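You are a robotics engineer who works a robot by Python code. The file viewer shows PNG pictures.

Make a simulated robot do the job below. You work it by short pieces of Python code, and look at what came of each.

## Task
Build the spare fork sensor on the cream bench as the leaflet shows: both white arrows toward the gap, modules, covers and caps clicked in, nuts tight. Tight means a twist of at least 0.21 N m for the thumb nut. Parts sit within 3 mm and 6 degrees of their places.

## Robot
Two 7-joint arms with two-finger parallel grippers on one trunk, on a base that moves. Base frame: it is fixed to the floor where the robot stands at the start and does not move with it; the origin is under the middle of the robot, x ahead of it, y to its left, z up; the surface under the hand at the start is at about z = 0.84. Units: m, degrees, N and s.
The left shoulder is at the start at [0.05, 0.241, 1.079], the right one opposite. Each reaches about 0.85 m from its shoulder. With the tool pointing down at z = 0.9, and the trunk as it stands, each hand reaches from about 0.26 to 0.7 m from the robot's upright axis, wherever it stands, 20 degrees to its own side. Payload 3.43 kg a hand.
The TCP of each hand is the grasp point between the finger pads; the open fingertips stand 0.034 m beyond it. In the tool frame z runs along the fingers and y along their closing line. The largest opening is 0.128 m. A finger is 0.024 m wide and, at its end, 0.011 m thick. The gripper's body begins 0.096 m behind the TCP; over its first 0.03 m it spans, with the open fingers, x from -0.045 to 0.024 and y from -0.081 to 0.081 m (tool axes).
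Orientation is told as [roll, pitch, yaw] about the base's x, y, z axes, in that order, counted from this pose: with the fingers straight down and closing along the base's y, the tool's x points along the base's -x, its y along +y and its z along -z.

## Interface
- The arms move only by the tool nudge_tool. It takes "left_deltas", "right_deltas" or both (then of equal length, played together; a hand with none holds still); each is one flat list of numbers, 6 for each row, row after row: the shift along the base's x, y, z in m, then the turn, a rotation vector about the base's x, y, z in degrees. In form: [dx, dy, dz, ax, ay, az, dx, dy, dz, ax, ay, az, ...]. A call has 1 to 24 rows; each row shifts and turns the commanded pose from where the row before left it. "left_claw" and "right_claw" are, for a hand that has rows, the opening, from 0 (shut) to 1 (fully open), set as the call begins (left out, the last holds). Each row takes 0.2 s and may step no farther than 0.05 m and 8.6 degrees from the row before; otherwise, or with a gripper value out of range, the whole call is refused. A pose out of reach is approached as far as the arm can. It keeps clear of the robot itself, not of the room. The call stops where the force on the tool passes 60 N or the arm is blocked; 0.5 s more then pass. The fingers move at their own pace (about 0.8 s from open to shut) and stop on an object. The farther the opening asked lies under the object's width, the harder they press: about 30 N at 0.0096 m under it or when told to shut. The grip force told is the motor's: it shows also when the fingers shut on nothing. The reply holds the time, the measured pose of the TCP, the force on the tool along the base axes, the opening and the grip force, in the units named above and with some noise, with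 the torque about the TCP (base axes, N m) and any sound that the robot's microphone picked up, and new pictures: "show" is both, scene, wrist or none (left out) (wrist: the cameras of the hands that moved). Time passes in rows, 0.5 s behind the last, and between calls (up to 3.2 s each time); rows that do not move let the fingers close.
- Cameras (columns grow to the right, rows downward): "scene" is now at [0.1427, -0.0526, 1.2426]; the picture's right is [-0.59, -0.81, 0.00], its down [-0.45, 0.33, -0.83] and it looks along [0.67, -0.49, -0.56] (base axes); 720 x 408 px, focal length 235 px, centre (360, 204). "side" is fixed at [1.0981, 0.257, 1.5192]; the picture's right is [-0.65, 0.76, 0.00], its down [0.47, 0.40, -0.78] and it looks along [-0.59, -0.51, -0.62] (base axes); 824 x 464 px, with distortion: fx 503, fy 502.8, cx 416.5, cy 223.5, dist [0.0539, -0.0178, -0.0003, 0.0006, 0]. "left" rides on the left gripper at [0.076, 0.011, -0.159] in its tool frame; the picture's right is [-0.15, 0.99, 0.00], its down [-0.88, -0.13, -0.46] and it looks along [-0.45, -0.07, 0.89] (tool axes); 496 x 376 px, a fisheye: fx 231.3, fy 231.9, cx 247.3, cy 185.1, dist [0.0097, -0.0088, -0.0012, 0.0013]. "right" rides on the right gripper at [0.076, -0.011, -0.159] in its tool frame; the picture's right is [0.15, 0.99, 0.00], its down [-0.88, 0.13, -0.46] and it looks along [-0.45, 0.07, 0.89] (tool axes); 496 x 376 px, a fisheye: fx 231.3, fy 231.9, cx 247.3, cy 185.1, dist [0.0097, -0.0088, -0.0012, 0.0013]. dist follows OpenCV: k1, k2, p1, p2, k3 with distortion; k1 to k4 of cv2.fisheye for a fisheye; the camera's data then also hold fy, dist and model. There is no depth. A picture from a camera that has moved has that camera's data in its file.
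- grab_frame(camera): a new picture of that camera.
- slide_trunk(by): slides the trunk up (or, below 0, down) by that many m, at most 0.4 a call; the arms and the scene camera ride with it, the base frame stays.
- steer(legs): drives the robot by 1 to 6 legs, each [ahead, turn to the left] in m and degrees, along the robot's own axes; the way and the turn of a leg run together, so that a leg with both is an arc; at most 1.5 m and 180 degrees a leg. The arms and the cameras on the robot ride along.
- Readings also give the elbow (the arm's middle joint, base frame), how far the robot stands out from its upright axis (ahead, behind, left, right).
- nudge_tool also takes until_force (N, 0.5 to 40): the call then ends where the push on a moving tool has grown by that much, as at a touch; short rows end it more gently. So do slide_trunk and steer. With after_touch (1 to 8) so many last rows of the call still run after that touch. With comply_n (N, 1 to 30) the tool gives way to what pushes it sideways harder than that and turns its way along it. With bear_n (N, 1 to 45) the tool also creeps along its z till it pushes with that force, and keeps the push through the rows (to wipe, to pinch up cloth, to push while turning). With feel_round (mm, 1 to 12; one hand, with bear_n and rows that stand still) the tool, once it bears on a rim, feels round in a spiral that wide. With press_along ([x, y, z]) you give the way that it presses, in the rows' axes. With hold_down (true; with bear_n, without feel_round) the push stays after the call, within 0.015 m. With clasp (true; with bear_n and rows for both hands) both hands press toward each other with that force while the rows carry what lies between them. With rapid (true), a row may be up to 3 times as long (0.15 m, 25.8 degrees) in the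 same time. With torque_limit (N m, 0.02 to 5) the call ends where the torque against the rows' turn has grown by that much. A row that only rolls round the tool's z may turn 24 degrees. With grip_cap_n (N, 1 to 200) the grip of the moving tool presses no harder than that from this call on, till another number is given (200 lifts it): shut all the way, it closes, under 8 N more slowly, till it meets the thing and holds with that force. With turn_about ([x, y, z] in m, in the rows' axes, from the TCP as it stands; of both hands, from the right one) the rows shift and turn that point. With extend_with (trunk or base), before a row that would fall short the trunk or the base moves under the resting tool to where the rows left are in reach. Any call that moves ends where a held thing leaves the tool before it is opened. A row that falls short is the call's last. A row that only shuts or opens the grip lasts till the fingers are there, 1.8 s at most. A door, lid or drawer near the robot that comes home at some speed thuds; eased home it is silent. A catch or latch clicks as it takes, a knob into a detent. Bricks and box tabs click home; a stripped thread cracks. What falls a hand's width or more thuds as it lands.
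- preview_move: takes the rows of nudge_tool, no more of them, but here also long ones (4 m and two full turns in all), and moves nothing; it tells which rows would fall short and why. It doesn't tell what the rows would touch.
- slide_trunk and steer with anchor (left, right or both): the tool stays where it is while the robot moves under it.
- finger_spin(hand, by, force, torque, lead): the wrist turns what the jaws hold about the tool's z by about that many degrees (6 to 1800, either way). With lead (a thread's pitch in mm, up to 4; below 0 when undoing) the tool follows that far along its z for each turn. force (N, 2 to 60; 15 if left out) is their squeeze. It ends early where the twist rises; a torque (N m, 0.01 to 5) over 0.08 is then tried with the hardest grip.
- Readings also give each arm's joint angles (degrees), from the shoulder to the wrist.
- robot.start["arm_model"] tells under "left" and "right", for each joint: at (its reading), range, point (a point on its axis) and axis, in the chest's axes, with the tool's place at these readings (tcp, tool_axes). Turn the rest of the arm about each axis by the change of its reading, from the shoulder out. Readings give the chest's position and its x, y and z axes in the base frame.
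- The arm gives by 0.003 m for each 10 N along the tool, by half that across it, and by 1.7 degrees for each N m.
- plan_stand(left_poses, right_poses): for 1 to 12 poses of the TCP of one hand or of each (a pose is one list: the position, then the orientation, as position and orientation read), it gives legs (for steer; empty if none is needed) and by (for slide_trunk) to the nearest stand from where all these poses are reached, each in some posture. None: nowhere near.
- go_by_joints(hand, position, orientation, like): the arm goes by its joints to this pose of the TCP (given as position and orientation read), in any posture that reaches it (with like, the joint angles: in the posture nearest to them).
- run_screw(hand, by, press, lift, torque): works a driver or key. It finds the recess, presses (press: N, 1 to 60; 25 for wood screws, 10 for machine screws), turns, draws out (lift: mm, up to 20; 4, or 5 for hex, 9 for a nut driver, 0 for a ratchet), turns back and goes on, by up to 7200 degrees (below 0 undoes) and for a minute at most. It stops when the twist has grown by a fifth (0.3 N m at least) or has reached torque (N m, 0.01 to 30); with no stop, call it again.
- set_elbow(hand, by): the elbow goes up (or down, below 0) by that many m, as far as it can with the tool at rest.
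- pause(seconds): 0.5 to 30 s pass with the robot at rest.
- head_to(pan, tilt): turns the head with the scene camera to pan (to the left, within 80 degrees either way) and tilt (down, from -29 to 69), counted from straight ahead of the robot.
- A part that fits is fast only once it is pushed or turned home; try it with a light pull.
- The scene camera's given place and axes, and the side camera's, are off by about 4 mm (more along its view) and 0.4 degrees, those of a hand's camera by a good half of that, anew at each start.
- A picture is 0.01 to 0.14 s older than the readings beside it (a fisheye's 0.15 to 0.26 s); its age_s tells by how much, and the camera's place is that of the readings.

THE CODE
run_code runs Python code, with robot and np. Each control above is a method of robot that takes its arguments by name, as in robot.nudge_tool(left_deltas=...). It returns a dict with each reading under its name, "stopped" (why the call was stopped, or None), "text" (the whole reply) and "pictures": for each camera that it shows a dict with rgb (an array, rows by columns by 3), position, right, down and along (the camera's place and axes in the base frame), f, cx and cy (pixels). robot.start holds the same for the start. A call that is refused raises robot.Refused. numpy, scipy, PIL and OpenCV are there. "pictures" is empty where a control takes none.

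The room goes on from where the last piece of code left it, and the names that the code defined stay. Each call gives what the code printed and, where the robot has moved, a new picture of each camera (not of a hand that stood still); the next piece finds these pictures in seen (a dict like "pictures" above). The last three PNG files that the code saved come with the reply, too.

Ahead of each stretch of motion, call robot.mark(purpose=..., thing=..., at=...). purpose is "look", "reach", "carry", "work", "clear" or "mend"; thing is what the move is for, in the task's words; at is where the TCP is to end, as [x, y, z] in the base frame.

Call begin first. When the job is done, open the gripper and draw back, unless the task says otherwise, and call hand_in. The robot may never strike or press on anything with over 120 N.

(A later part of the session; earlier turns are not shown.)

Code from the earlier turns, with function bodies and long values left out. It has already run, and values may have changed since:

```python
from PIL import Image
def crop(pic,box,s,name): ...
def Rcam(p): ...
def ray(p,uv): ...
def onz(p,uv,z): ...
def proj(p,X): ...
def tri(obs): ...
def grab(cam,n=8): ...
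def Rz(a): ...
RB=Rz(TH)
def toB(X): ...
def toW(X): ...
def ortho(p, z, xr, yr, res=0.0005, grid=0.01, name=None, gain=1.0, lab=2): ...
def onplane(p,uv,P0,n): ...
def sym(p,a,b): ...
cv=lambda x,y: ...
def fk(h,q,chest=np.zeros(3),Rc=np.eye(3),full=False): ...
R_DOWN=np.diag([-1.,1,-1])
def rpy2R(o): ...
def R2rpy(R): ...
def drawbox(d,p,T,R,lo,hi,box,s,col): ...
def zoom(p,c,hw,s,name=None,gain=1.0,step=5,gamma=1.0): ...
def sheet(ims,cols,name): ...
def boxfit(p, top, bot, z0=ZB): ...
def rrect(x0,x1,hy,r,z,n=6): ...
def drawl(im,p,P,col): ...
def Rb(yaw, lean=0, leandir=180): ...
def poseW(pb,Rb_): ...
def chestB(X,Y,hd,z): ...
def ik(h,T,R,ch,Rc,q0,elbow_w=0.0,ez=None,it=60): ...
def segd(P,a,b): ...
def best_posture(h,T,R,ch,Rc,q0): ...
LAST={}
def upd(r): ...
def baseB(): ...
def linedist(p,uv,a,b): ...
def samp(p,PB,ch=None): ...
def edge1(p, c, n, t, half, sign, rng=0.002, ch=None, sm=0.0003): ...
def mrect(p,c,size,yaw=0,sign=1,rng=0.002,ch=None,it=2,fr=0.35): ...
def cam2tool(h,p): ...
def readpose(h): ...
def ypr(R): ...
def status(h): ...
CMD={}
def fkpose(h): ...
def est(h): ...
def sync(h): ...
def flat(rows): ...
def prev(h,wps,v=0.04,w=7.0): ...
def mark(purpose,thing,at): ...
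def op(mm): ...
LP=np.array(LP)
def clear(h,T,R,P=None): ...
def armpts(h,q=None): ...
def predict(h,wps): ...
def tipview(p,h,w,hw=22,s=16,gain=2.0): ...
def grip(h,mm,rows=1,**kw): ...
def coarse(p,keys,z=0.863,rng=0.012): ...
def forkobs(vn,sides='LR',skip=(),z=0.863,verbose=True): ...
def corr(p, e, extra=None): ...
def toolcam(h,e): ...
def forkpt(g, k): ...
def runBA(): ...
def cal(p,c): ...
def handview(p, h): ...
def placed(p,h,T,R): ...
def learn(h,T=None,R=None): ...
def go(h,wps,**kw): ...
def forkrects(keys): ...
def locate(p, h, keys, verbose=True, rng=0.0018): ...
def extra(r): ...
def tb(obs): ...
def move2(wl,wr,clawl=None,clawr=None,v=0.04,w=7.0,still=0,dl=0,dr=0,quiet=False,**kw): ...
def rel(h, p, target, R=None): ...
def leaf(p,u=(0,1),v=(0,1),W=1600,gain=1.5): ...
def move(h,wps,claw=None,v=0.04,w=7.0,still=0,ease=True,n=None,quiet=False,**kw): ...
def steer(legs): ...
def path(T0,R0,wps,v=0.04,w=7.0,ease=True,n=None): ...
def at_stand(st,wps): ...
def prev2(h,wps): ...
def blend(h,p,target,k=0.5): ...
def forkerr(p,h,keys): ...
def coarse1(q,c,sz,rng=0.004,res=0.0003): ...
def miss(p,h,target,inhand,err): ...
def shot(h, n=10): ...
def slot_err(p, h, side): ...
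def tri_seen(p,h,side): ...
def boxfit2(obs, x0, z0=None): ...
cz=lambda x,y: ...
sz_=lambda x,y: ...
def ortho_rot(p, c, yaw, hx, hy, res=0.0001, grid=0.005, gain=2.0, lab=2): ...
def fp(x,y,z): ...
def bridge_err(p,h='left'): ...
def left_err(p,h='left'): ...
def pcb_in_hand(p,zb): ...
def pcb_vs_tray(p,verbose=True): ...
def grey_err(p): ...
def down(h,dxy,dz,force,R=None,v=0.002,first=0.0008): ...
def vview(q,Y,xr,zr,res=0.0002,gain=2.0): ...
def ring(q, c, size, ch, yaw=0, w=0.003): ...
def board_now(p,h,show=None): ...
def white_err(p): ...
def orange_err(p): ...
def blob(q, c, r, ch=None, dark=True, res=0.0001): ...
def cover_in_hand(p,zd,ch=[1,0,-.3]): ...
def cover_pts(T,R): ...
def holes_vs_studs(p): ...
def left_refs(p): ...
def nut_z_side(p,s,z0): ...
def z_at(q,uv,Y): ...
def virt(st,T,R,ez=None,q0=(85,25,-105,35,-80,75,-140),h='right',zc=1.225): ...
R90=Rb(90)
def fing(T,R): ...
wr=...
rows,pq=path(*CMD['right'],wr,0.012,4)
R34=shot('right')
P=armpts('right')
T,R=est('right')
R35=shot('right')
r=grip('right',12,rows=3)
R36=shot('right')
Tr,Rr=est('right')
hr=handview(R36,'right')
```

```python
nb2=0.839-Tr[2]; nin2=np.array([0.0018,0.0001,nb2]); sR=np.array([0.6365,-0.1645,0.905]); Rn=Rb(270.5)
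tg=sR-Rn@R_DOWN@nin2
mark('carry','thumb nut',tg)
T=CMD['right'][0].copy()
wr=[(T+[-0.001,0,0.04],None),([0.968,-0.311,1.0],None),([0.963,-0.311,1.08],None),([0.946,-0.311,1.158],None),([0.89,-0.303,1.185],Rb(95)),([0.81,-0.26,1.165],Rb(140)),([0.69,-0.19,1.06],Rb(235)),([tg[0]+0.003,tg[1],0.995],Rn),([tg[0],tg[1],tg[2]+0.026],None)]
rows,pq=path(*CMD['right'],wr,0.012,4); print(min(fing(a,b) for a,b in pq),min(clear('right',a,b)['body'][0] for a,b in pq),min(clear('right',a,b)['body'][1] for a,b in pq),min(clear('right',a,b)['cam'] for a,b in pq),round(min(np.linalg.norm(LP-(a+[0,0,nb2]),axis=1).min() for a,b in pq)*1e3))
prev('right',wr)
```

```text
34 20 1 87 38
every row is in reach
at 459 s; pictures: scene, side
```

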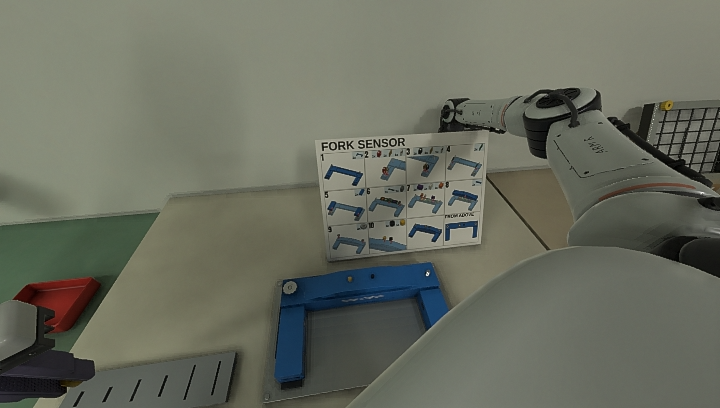

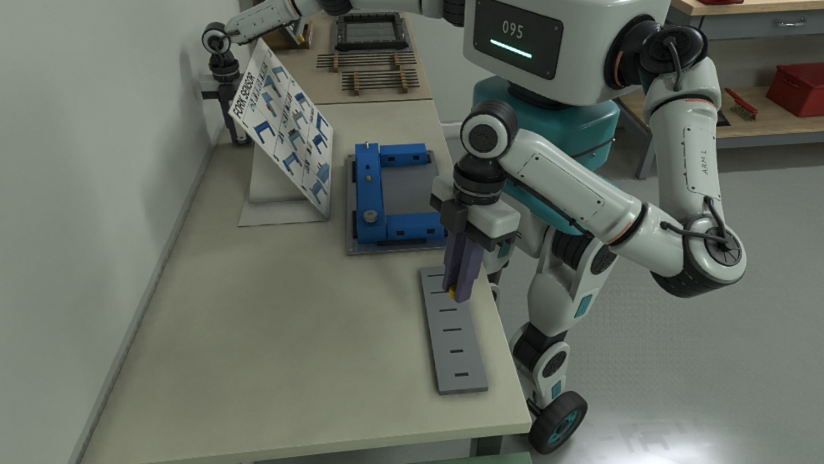

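```python
r=move('right',wr,v=0.035,w=8,still=2)
R37=shot('right'); q=cal(R37,'right'); T,R=est('right'); print(T, blob(handview(R37,'right'),[0.0018,0,0.8545-Tr[2]],0.004))
sheet([ortho_rot(q,[sR[0],sR[1],z],0,0.04,0.04,0.00014,0.005,2.0) for z in(0.889,0.905)],2,'a.png')
```

```text
cmd [ 636.4 -162.7  972.3] [  0.    0.  -89.5] rows 36
right read [ 634.6 -163.4  971.4] [  0.2  -0.2 -89.6] cam [ 635.4 -160.8  970.7] [  0.04  -0.05 -89.62] w 27.0 grip 29.9 F [-0.5  0.6 -0.6] M [-0.01  0.01  0.01] q [124.9, 96.4, -128.5, 143.7, -95.3, 90.8, -11.5] elb [ 0.555 -0.452  1.205]
[ 0.635  -0.1621  0.971 ] (array([ 0.0023,  0.0001, -0.0258]), np.float64(0.006913709355534758))
at 467 s; pictures: scene, right, side, a.png
```

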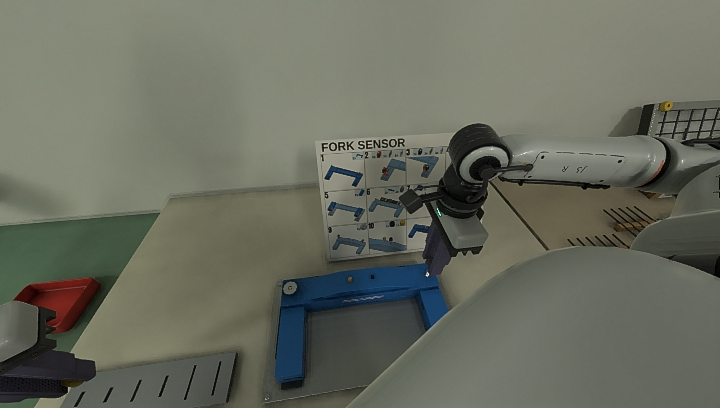

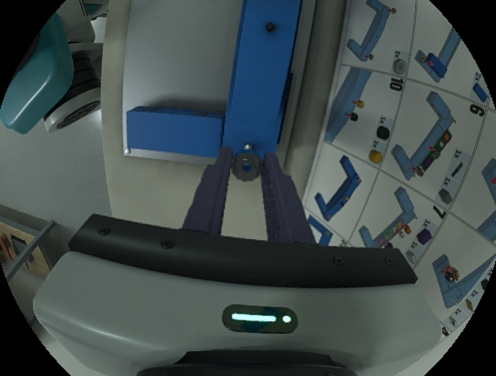

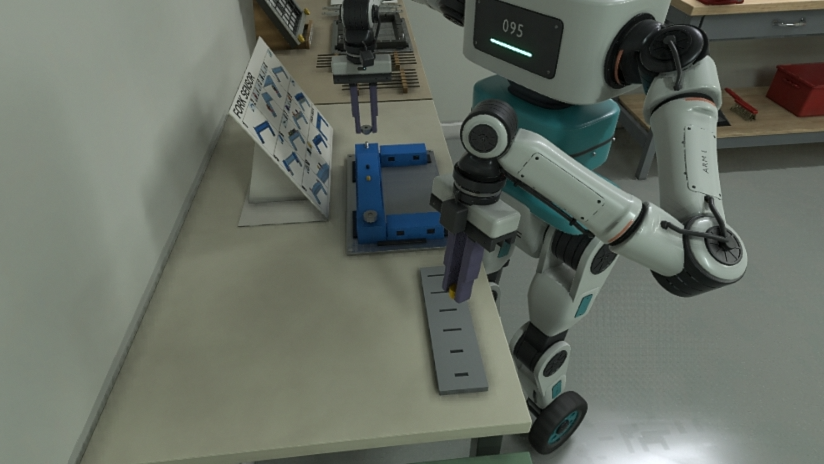

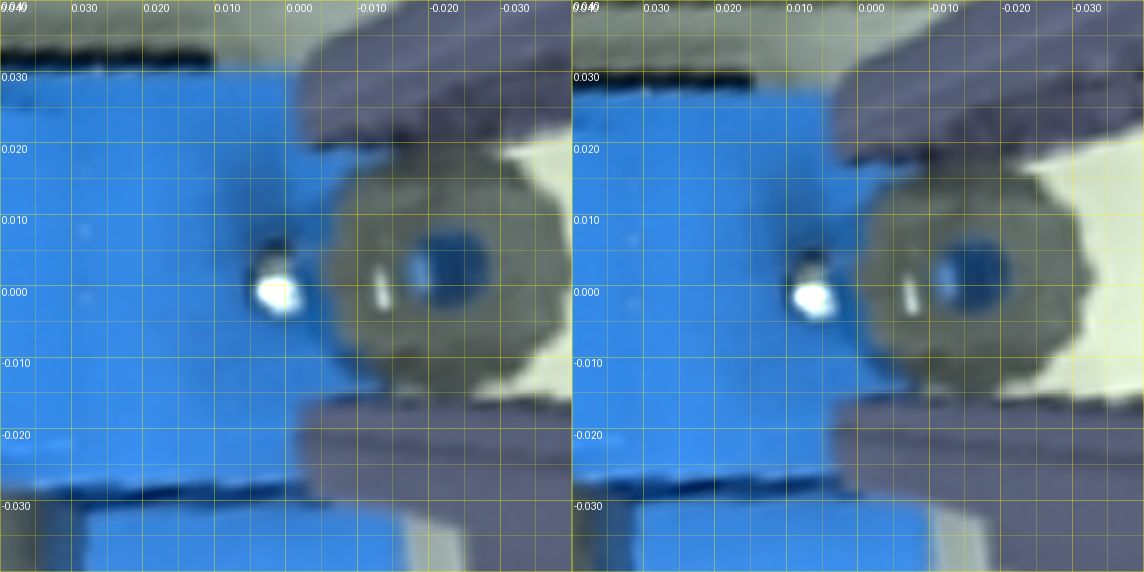

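```python
sR=np.array([0.6376,-0.1642,0.905])
def right_refs(p):
    q=cal(p,'right'); fy=np.radians(0.4); ex=Rz(fy)@[1.,0,0]; ey=Rz(fy)@[0,1.,0]; s=np.r_[sR[:2],0.889]
    bk=np.mean([edge1(q,s+ex*0.029+ey*y,ex,ey,0.003,-1,0.003,[-.7,0,1])[0] for y in(0.018,0.024)])
    inn=np.mean([edge1(q,np.r_[sR[:2],0.882]+ex*x+ey*0.026,ey,ex,0.006,-1,0.002,[0,0,1])[0] for x in(-0.06,-0.08,-0.1)])
    out=np.mean([-edge1(q,np.r_[sR[:2],0.882]+ex*x-ey*0.020,-ey,ex,0.006,-1,0.003,[-1,0,1])[0] for x in(-0.07,-0.09,-0.11)])
    pg=blob(q,np.r_[sR[:2],0.911]+ey*0.125,0.004,[0,.3,.7])[0]-(np.r_[sR[:2],0.911]+ey*0.125)
    v=np.array([bk,pg[0],inn,out,pg[1]]); print('back,pegx | inner,outer,pegy',(v*1e3).round(2)); return v
ref=right_refs(R37); d=miss(R37,'right',sR,nin2,np.zeros(3))
T=CMD['right'][0].copy(); xy=T[:2]+0.7*d[:2]
r=move('right',[([xy[0],xy[1],0.962],None),([xy[0],xy[1],0.9498],None)],v=0.01,still=3)
R38=shot('right'); v=right_refs(R38)-ref; print((v*1e3).round(2)); e=np.array([v[:2].mean(),v[2:4].mean(),0])
d=miss(R38,'right',sR,nin2,e)
sheet([zoom(R38,(247,160),(24,24),12,gain=2.4),zoom(grab('side'),(367,140),(18,18),16,gain=1.8)],2,'a.png')
```

```text
back,pegx | inner,outer,pegy [0.42 0.49 0.42 0.66 0.25]
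to go [  2.39  -0.23 -24.72]
cmd [ 638.1 -162.9  949.8] [  0.    0.  -89.5] rows 7
right read [ 637.7 -163.   949.9] [  0.1   0.  -89.7] cam [ 638.8 -161.4  950.5] [  0.08  -0.12 -89.72] w 27.0 grip 29.8 F [ 0.3  0.3 -1.2] M [-0.01  0.03 -0.01] q [121.6, 95.6, -131.0, 142.5, -99.4, 86.7, -11.7] elb [ 0.558 -0.45   1.208]
back,pegx | inner,outer,pegy [0.59 0.54 0.14 0.32 0.52]
[ 0.18  0.04 -0.28 -0.34  0.27]
to go [-0.69 -0.5  -3.87]
at 468 s; pictures: scene, right, side, a.png
```

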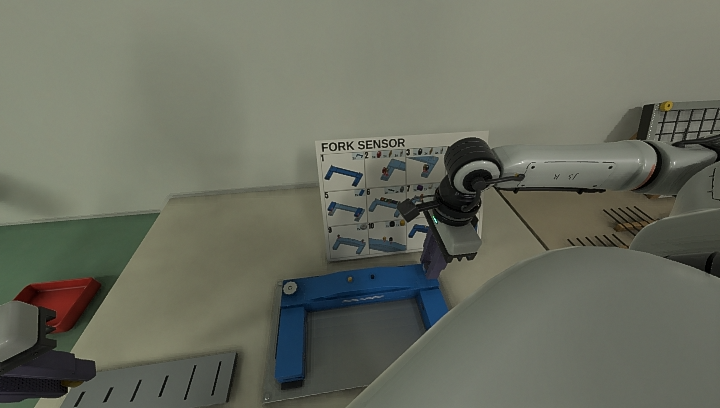

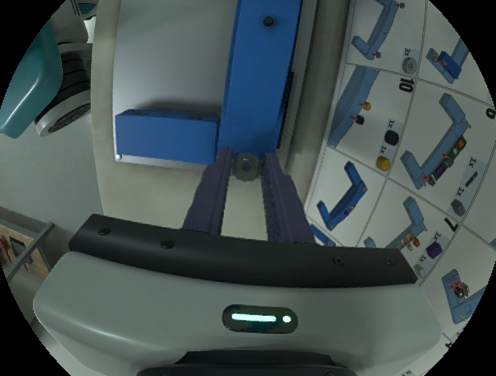

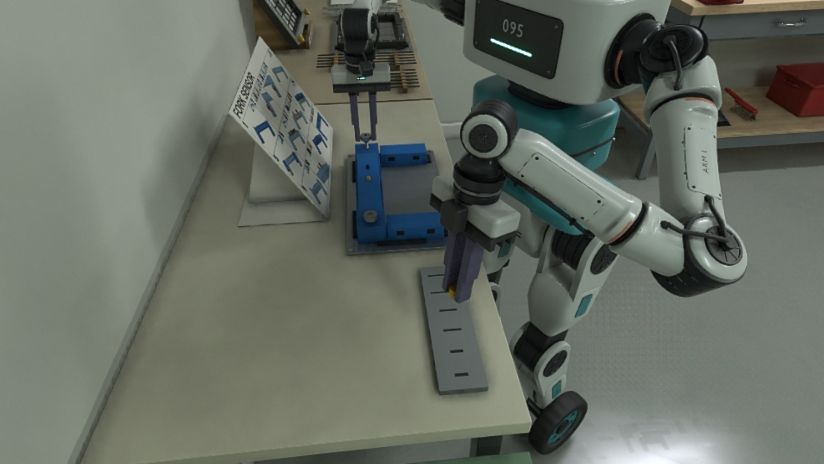

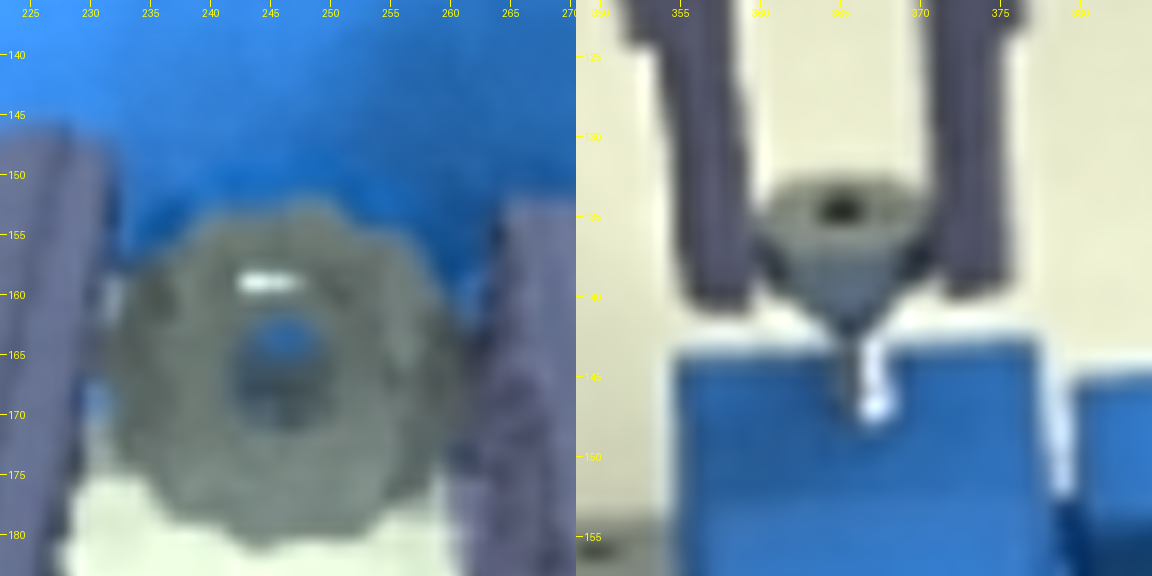

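```python
r=down('right',np.array([-0.0008,-0.0004]),0.017,3.5,first=0.0006,v=0.0015)
R39=shot('right'); v=right_refs(R39)-ref; e=np.array([v[:2].mean(),v[2:4].mean(),0]); d=miss(R39,'right',sR,nin2,e)
S18=grab('side',10)
sheet([zoom(R39,(247,160),(24,24),12,gain=2.4),zoom(S18,(367,140),(18,18),16,gain=1.8)],2,'a.png')
```

```text
["stopped in row 11 (right hand): the force on the tool changed by as much as was asked; the commanded pose now lies on the row's line, as far along as the tool got"]
cmd [ 636.5 -163.   937.2] [  0.07  -0.06 -89.7 ] rows 12
right read [ 636.3 -163.7  936.7] [  0.1   0.  -89.7] cam [ 636.8 -162.3  937.7] [  0.04  -0.11 -89.7 ] w 27.0 grip 29.5 F [0.6 0.3 1.5] M [0.01 0.03 0.02] q [116.4, 95.0, -129.8, 142.2, -102.1, 83.6, -11.3] elb [ 0.562 -0.453  1.208]
back,pegx | inner,outer,pegy [ 0.05  0.1  -0.21  0.03 -0.36]
to go [ 0.53 -0.02  9.14]
at 471 s; pictures: scene, right, side, a.png
```

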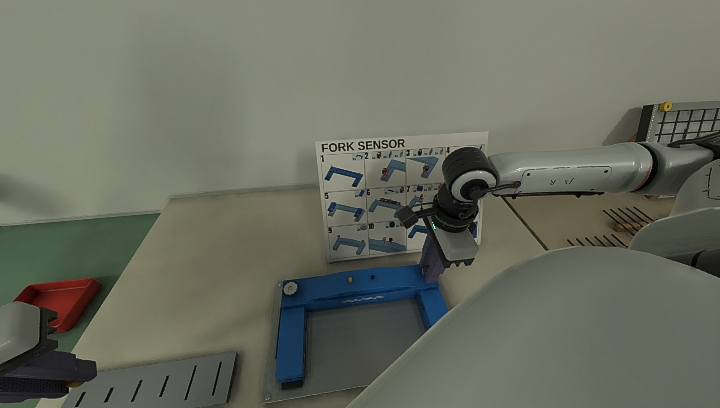

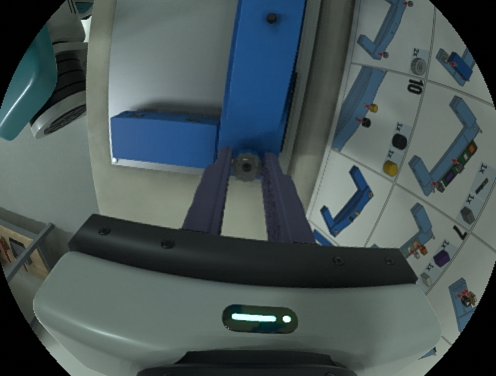

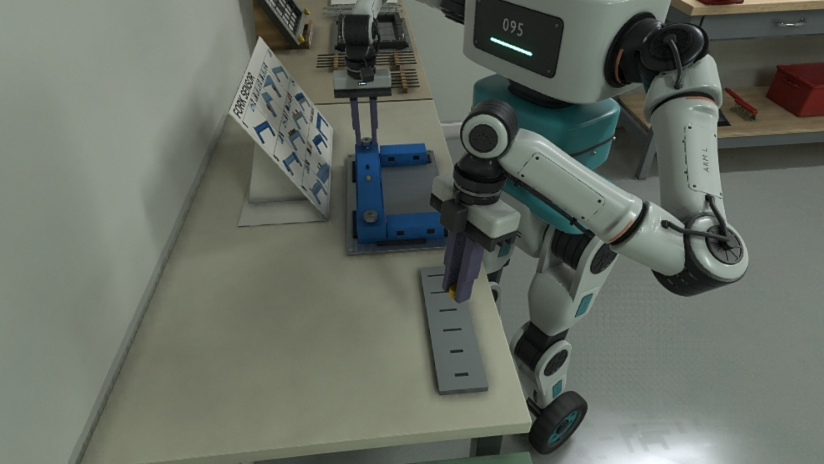

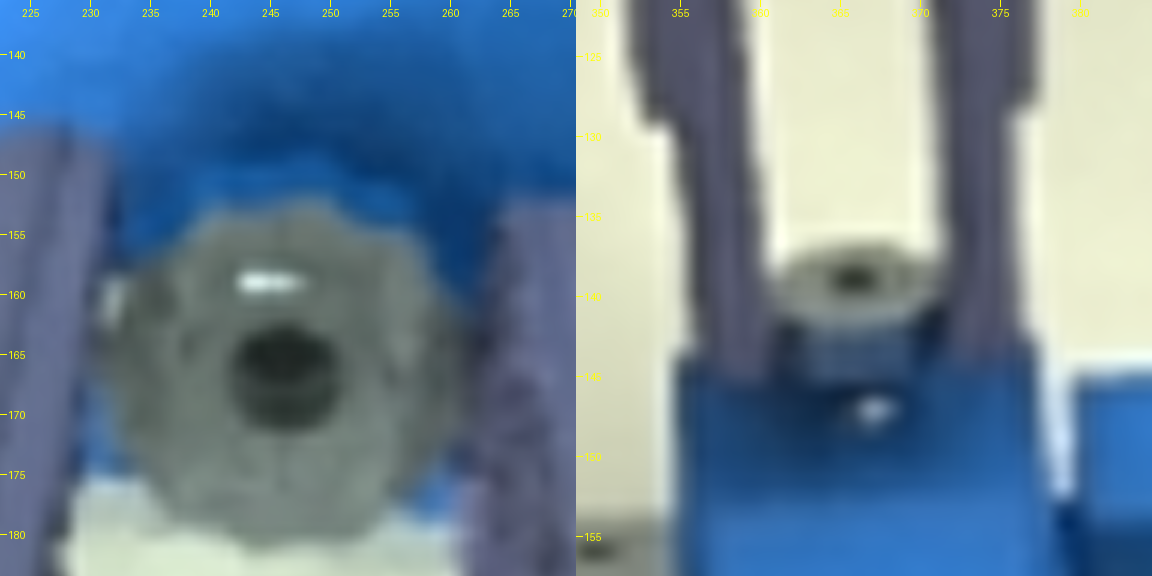

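```python
mark('work','thumb nut',[0.637,-0.1647,0.928])
r=grip('right',35)
T=CMD['right'][0].copy()
r=move('right',[(T+[0.0002,-0.0017,-0.0026],None)],v=0.003,ease=False,still=2)
R40=shot('right'); T,R=est('right'); zt=0.9372-(Tr[2]-0.8545)-T[2]; b=blob(handview(R40,'right'),[0,0,zt],0.004); print(T,b)
if np.hypot(*b[0][:2])<0.0011:
    r=upd(robot.finger_spin(hand='right',by=1800,force=15,torque=0.32,lead=1.25)); print(extra(r),r['stopped'])
    sync('right'); status('right')
R41=shot('right'); S19=grab('side',10)
sheet([zoom(R41,(247,160),(24,24),12,gain=2.4),zoom(S19,(367,140),(18,18),16,gain=1.8)],2,'a.png')
```

```text
right read [ 637.9 -164.8  937.3] [  0.1   0.  -89.7] cam [ 638.1 -162.6  937.2] [  0.13  -0.14 -89.66] w 35.1 grip 0.1 F [-0.7 -0.5  0. ] M [ 0.01 -0.02 -0.03] q [116.4, 94.9, -129.7, 141.9, -102.0, 83.6, -11.5] elb [ 0.563 -0.449  1.213]
cmd [ 637.5 -165.   934.6] [  0.    0.  -89.5] rows 4
right read [ 637.5 -166.5  934.8] [  0.1   0.  -89.7] cam [ 637.8 -164.9  935.7] [  0.03  -0.22 -89.75] w 35.1 grip 0.1 F [-0.3 -0.7  0.1] M [-0.03  0.01  0.03] q [116.0, 95.4, -130.0, 141.9, -102.7, 83.3, -11.9] elb [ 0.559 -0.454  1.208]
[ 0.6376 -0.1657  0.9353] (array([-0.0004, -0.0007, -0.0239]), np.float64(0.007580627582216768))
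['fingers rolled: 1240.0', 'strokes: 8'] None
right read [ 635.6 -164.4  930.5] [ -0.4  -0.5 109.9] cam [ 637.5 -164.5  929.4] [ -0.31  -0.48 109.99] w 42.1 grip 0.1 F [-0.9 -0.2  0.5] M [-0.03  0.04 -0.02] q [28.7, 96.1, -47.4, 142.0, -101.6, 73.8, 150.2] elb [ 0.57  -0.444  1.252]
at 541 s; pictures: scene, right, side, a.png
```

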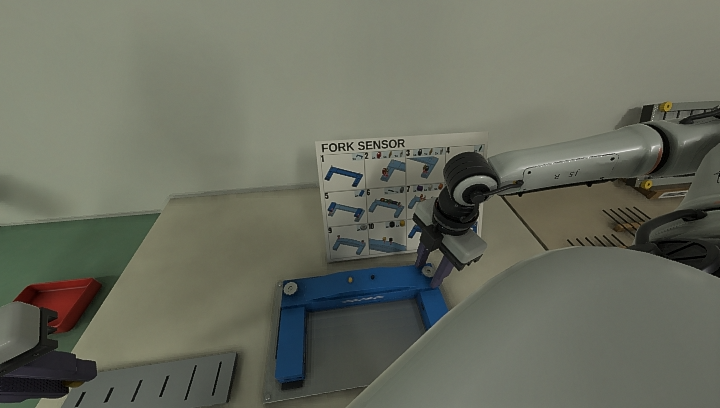

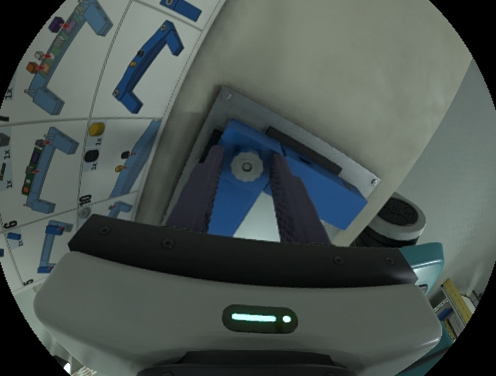

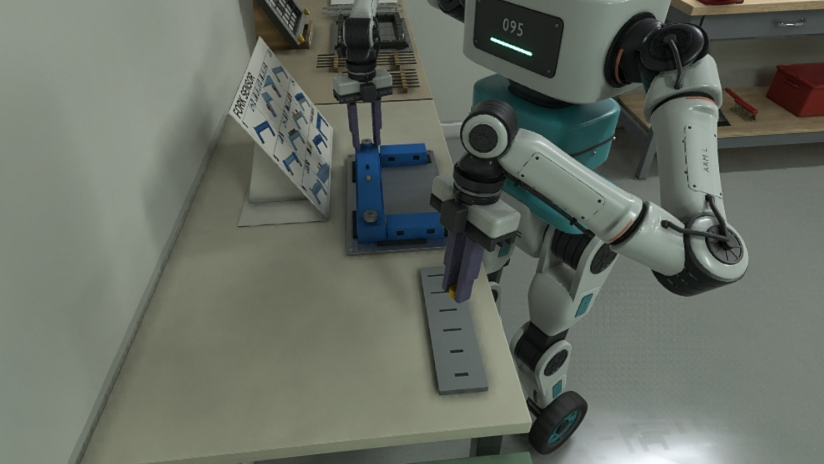

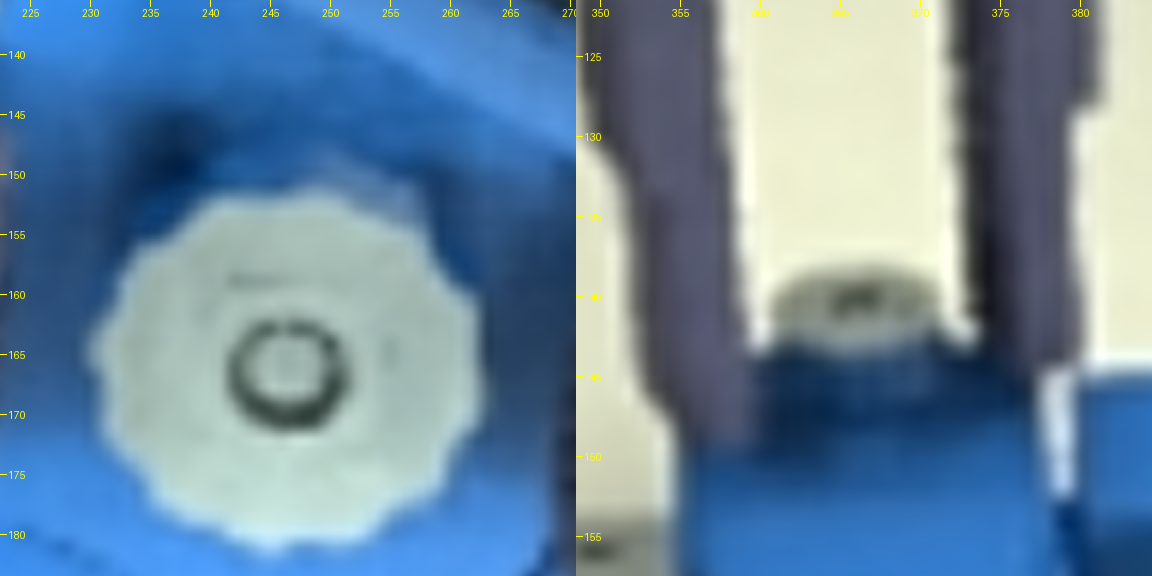

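```python
r=upd(robot.finger_spin(hand='right',by=1800,force=15,torque=0.32,lead=1.25)); print(extra(r),r['stopped'])
sync('right'); status('right')
R42=shot('right'); S20=grab('side',10)
sheet([zoom(R42,(247,160),(24,24),12,gain=2.4),zoom(S20,(367,140),(18,18),16,gain=1.8)],2,'a.png')
```

```text
['fingers rolled: 236.0', 'strokes: 4', 'stopped: the twist at the wrist rose to the torque asked for'] the twist at the wrist rose to the torque asked for
right read [ 636.9 -164.3  929. ] [   0.     0.4 -130.5] cam [ 638.3 -162.9  928.1] [  -0.02    0.53 -130.59] w 42.6 grip 0.0 F [ 0.3 -0.3 -0.3] M [-0.01 -0.03 -0.02] q [20.0, 96.9, -39.4, 142.0, -101.7, 72.6, 31.2] elb [ 0.569 -0.447  1.256]
at 574 s; pictures: scene, right, side, a.png
```

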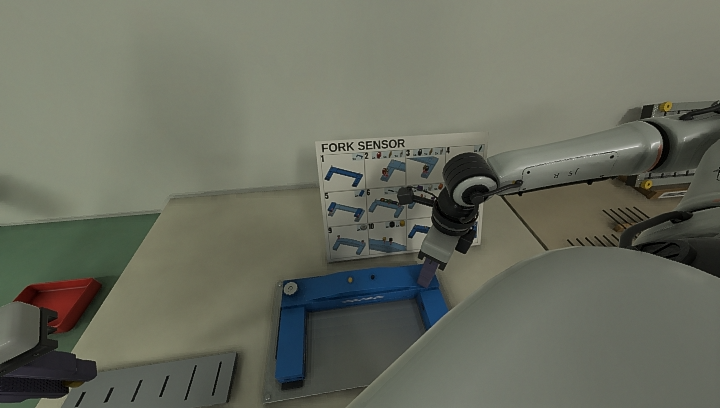

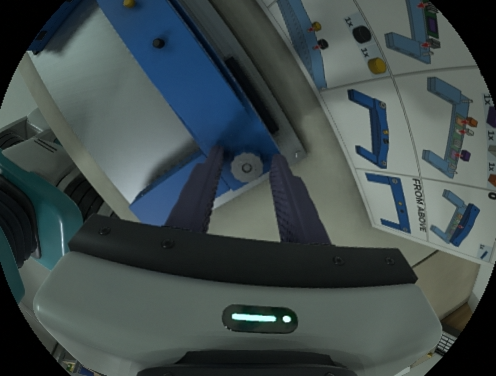

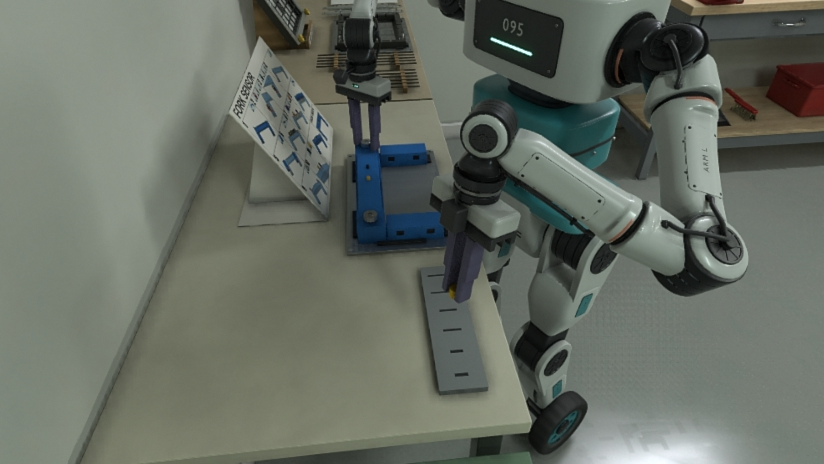

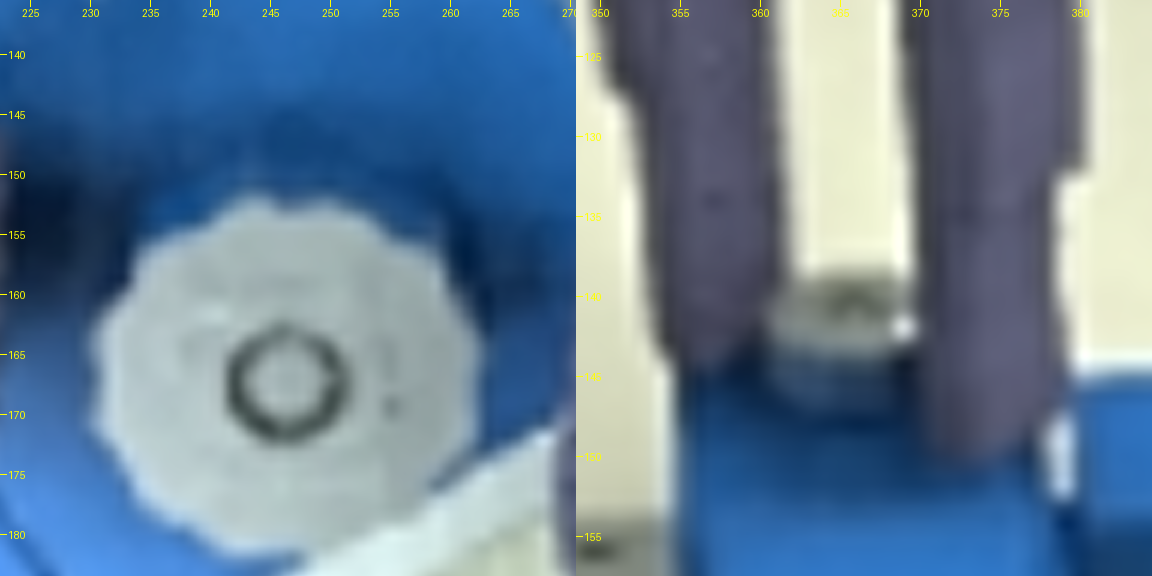

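```python
sheet([ortho_rot(cal(p,'right'),[0.881,-0.404,z],0,0.022,0.022,0.0001,0.005,2.2) for p in(R34,R36) for z in(0.839,0.857)],4,'a.png')
bc=np.array([0.882,-0.4045,0.849]); Rk=Rb(90,15,270); Tb=bc-Rk[:,2]*0.0285; print(Tb)
T=CMD['right'][0].copy()
wr=[([T[0],T[1],0.972],None),([0.68,-0.26,0.985],Rb(190)),([0.76,-0.41,0.965],Rb(120,10,270)),([0.86,-0.435,0.925],Rk),(Tb+[0,-0.004,0.035],None),(Tb+[0,0,0.022],None)]
rows,pq=path(*CMD['right'],wr+[(Tb,None)],0.025,7)
q_=np.array(LAST['right_joint angles']); ch=toB(LAST['chest position']);Rc=RB.T@np.array(LAST['chest axes']).T
for i,(a,b) in enumerate(pq):
    q_,e=ik('right',a,b,ch,Rc,q_); P=fk('right',q_,ch,Rc,True)[2]
    if i%2==0 or i==len(pq)-1: print(a.round(3),q_.round(),P[3].round(2),clear('right',a,b,P),fing(a,b))
prev('right',wr+[(Tb,None)])
```

```text
[ 0.882  -0.4119  0.8765]
[ 0.638 -0.164  0.947] [  95.   94. -106.  142.  -99.   83.   29.] [ 0.56 -0.45  1.22] {'body': (123, 334), 'motor': (167, 386), 'cam': 159, 'wrist': 212, 'forearm': 248} 84
[ 0.639 -0.168  0.976] [ 127.   97. -130.  142.  -95.   92.   33.] [ 0.55 -0.46  1.2 ] {'body': (138, 336), 'motor': (181, 385), 'cam': 166, 'wrist': 225, 'forearm': 258} 98
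[ 0.653 -0.2    0.982] [ 129.  106. -126.  140.  -96.   98.   38.] [ 0.52 -0.47  1.17] {'body': (137, 331), 'motor': (175, 375), 'cam': 146, 'wrist': 216, 'forearm': 255} 94
[ 0.672 -0.244  0.985] [ 128.  113. -121.  135.  -97.  103.   39.] [ 0.49 -0.47  1.15] {'body': (132, 324), 'motor': (164, 360), 'cam': 123, 'wrist': 201, 'forearm': 239} 84
[ 0.688 -0.278  0.985] [ 129.  117. -118.  129.  -98.  105.   43.] [ 0.47 -0.47  1.14] {'body': (130, 322), 'motor': (153, 348), 'cam': 104, 'wrist': 183, 'forearm': 223} 78
[ 0.701 -0.312  0.983] [ 129.  120. -116.  122.  -98.  106.   47.] [ 0.46 -0.47  1.13] {'body': (110, 297), 'motor': (138, 330), 'cam': 90, 'wrist': 171, 'forearm': 208} 63
[ 0.714 -0.345  0.98 ] [ 129.  122. -114.  115.  -98.  107.   52.] [ 0.45 -0.47  1.13] {'body': (86, 270), 'motor': (121, 312), 'cam': 77, 'wrist': 158, 'forearm': 195} 44
[ 0.728 -0.375  0.975] [ 130.  122. -113.  107.  -99.  106.   58.] [ 0.45 -0.47  1.13] {'body': (62, 245), 'motor': (103, 294), 'cam': 93, 'wrist': 147, 'forearm': 185} 24
[ 0.747 -0.4    0.969] [ 132.  121. -114.   99.  -99.  105.   65.] [ 0.46 -0.47  1.13] {'body': (49, 222), 'motor': (92, 274), 'cam': 126, 'wrist': 141, 'forearm': 180} 16
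[ 0.774 -0.417  0.961] [ 134.  117. -118.   89.  -98.  102.   73.] [ 0.48 -0.47  1.13] {'body': (38, 193), 'motor': (76, 245), 'cam': 146, 'wrist': 131, 'forearm': 171} 30
[ 0.822 -0.43   0.942] [ 139.  108. -130.   72.  -92.   94.   79.] [ 0.52 -0.46  1.16] {'body': (63, 145), 'motor': (47, 196), 'cam': 164, 'wrist': 117, 'forearm': 152} 59
[ 0.867 -0.432  0.922] [ 128.   90. -145.   55.  -65.   78.   80.] [ 0.58 -0.44  1.22] {'body': (74, 104), 'motor': (55, 151), 'cam': 178, 'wrist': 114, 'forearm': 141} 76
[ 0.882 -0.412  0.887] [ 110.   82. -145.   51.  -48.   68.   76.] [ 0.61 -0.42  1.23] {'body': (54, 89), 'motor': (49, 136), 'cam': 163, 'wrist': 99, 'forearm': 112} 72
[ 0.882 -0.412  0.877] [ 107.   81. -145.   50.  -45.   67.   74.] [ 0.62 -0.41  1.23] {'body': (54, 89), 'motor': (51, 136), 'cam': 164, 'wrist': 101, 'forearm': 110} 75
every row is in reach
at 574 s; pictures: scene, side, a.png
```

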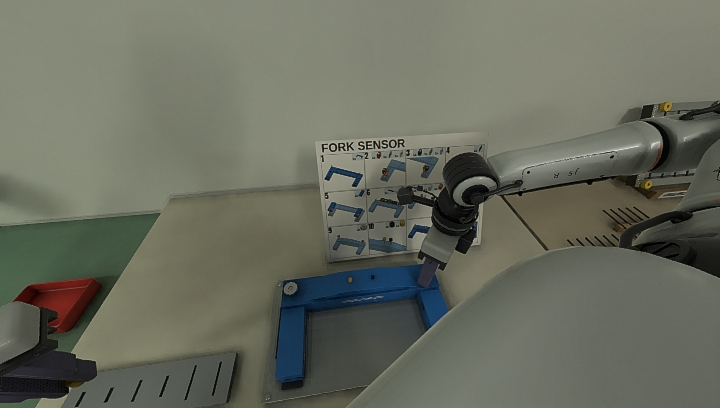

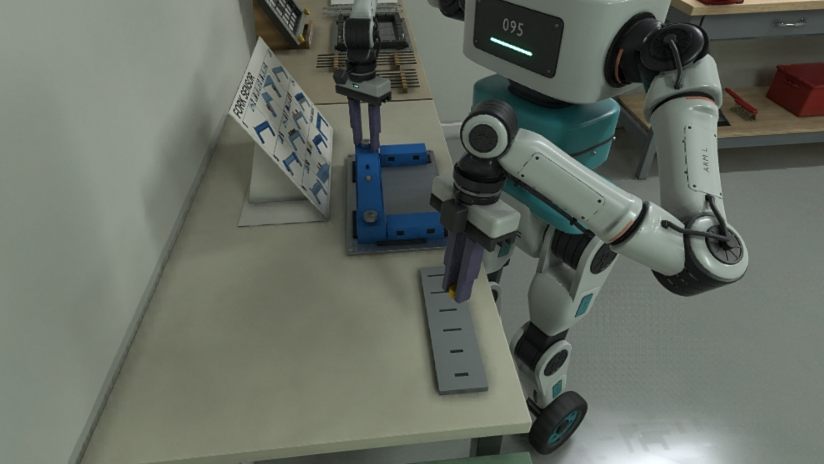

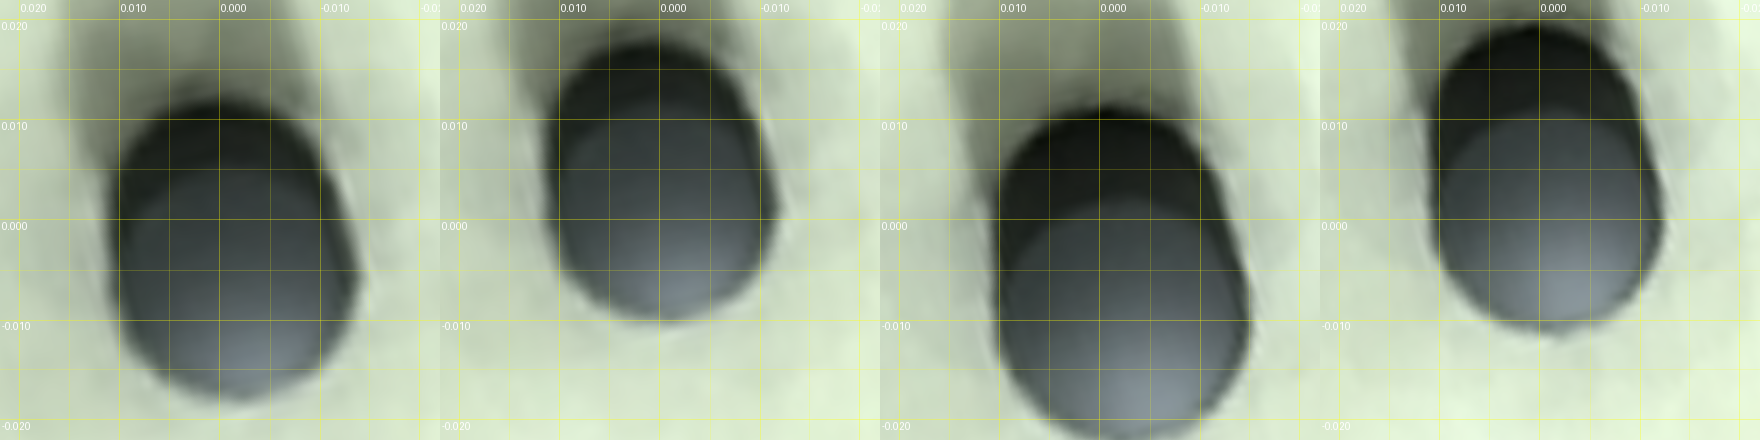

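```python
bc=np.array([0.8815,-0.4043,0.8505]); Tb=bc-Rk[:,2]*0.0285
wr=[([T[0],T[1],0.972],None),([0.662,-0.27,0.985],Rb(192)),([0.735,-0.43,0.965],Rb(122,10,270)),([0.85,-0.445,0.928],Rk),(Tb+[0,-0.005,0.036],None),(Tb+[0,0,0.022],None)]
rows,pq=path(*CMD['right'],wr,0.012,4); print(min(fing(a,b) for a,b in pq),min(clear('right',a,b)['body'][0] for a,b in pq),min(clear('right',a,b)['motor'][0] for a,b in pq),min(clear('right',a,b)['cam'] for a,b in pq))
mark('reach','black cap',Tb)
r=move('right',wr,v=0.035,w=8,claw=op(36),still=2)
R43=shot('right'); q=cal(R43,'right'); Te,Re=est('right'); print(Te,Tb,clear('right',Te,Re,armpts('right')))
S21=grab('side',10); C20=grab('scene',10)
sheet([ortho_rot(q,[bc[0],bc[1],z],0,0.025,0.025,0.0001,0.005,2) for z in(0.8565,0.839)]+[zoom(S21,(367,144),(14,14),18,gain=1.8),zoom(S21,(371,218),(14,14),18,gain=1.8)],2,'a.png')
```

```text
41 53 45 99
cmd [ 881.5 -411.7  900. ] [  0. -15.  90.] rows 24
right read [ 880.6 -412.6  900.9] [ -0.1 -14.6  90.2] cam [ 881.4 -411.9  900.3] [ -0.11 -14.75  90.06] w 35.8 grip 0.1 F [-0.5 -0.3  0. ] M [-0.   -0.01  0.04] q [29.7, 85.5, -44.9, 53.3, -69.0, 77.1, 82.1] elb [ 0.59  -0.431  1.203]
[ 0.881  -0.4123  0.9006] [ 0.8815 -0.4117  0.878 ] {'body': (53, 90), 'motor': (44, 137), 'cam': 161, 'wrist': 96, 'forearm': 116}
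at 579 s; pictures: scene, right, side, a.png
```

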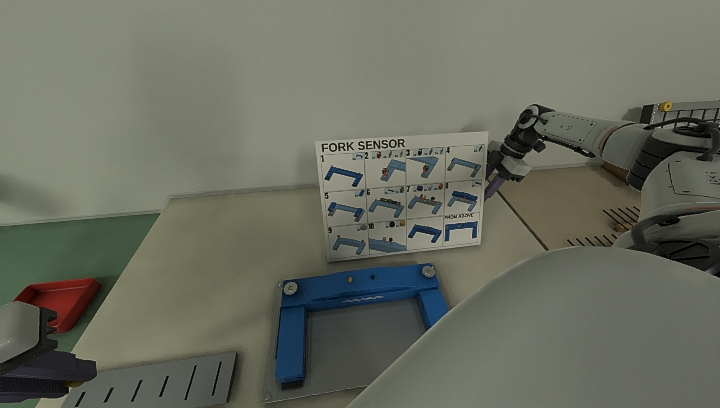

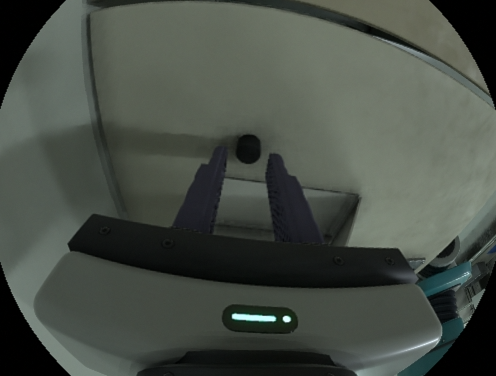

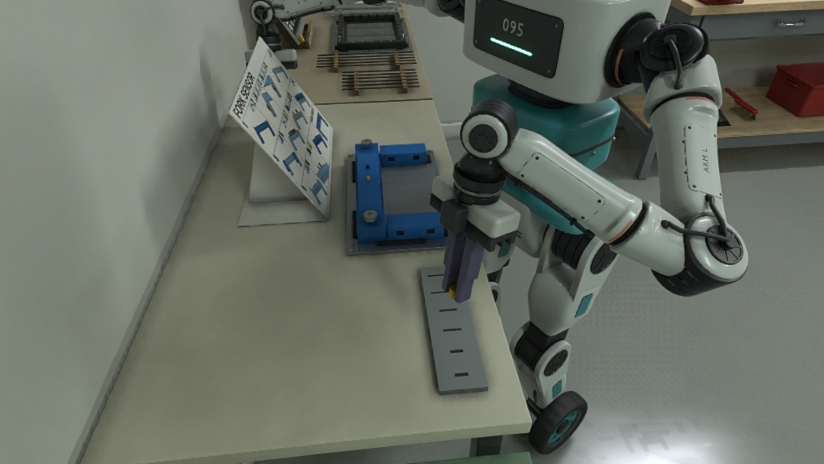

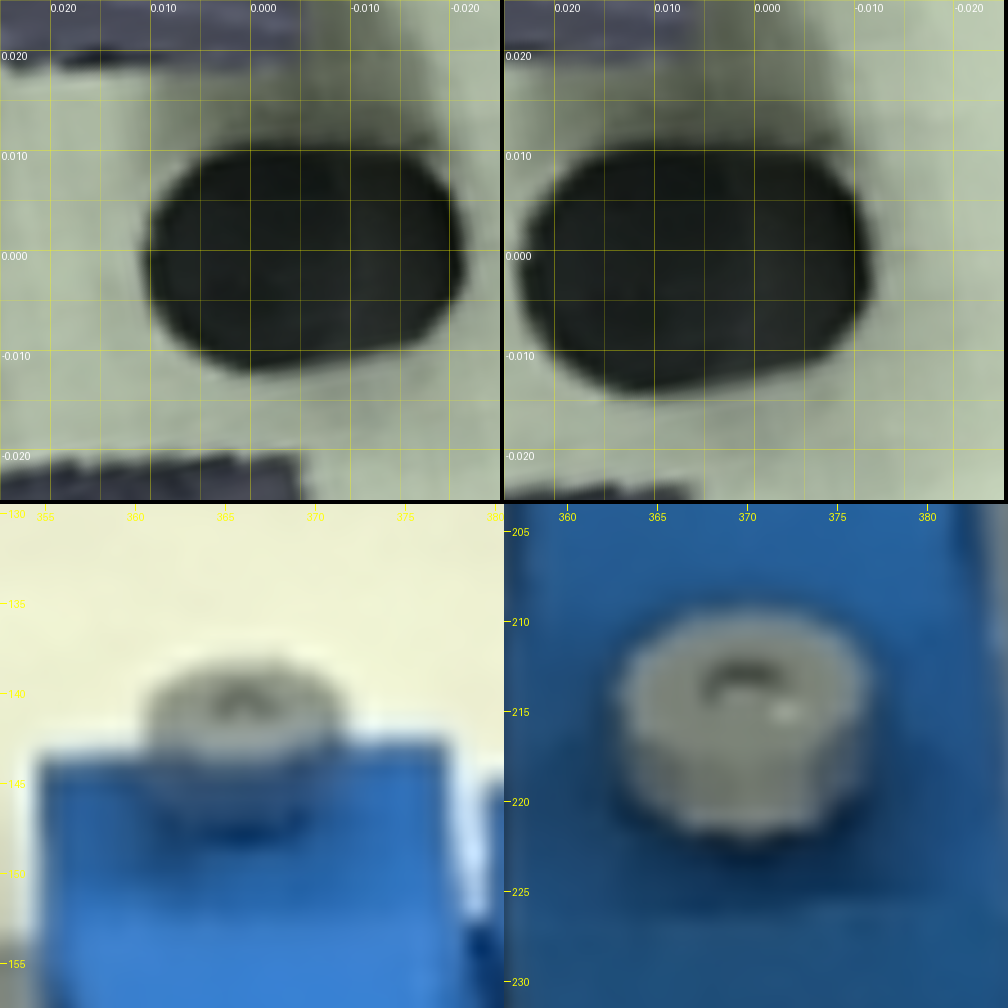

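```python
import inspect
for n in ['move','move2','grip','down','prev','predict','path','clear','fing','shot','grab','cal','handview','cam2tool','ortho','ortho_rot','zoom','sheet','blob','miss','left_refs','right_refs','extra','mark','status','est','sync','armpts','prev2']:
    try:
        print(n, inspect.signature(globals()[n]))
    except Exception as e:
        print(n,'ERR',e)
print(CMD)
status('right'); status('left')
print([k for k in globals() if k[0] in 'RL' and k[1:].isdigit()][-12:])
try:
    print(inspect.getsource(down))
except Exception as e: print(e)
```

```text
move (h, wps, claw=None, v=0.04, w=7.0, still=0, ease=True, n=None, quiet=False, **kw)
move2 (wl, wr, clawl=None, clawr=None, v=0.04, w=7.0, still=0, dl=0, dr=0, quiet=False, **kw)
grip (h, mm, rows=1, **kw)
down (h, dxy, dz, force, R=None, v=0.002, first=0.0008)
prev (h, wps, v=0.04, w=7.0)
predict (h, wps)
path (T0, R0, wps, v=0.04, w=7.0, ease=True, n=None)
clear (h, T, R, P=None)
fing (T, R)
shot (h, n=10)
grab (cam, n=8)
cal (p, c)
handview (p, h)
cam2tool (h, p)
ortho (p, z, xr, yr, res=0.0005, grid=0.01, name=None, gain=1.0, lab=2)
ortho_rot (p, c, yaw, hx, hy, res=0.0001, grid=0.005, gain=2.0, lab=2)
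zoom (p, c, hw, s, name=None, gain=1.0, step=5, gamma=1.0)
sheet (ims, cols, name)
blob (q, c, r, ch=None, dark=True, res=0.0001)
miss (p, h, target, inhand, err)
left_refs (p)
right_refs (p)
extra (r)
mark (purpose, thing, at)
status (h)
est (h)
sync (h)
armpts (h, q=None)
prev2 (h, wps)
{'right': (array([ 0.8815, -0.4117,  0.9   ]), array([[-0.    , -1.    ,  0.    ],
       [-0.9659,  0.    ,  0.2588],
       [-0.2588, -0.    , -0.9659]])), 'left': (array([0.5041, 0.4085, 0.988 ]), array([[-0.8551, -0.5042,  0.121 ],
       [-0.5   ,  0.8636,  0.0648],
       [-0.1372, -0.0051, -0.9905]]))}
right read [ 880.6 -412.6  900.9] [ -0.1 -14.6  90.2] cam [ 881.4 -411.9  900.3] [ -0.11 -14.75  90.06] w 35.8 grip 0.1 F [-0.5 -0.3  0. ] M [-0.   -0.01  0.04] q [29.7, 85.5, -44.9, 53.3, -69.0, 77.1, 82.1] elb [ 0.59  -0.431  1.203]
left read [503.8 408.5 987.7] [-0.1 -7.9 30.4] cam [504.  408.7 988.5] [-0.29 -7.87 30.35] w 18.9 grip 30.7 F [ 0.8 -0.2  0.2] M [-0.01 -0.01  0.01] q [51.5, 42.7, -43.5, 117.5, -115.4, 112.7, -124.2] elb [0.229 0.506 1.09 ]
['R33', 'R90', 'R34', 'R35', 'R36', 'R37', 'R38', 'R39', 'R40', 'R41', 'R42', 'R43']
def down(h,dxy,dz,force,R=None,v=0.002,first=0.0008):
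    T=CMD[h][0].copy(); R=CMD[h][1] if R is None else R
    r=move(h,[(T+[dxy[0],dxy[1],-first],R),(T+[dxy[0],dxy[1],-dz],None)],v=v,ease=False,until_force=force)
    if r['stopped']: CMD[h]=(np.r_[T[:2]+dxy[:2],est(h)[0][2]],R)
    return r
at 579 s; pictures: none, as the robot has not moved
```

```python
from PIL import Image
p=R43
Image.fromarray(p['rgb']).resize((992,752),Image.LANCZOS).save('a.png')
ortho(p,0.855,(0.84,0.92),(-0.445,-0.365),res=0.0001,grid=0.005,name='b.png',gain=2.0)
```

```text
at 579 s; pictures: a.png, b.png
```

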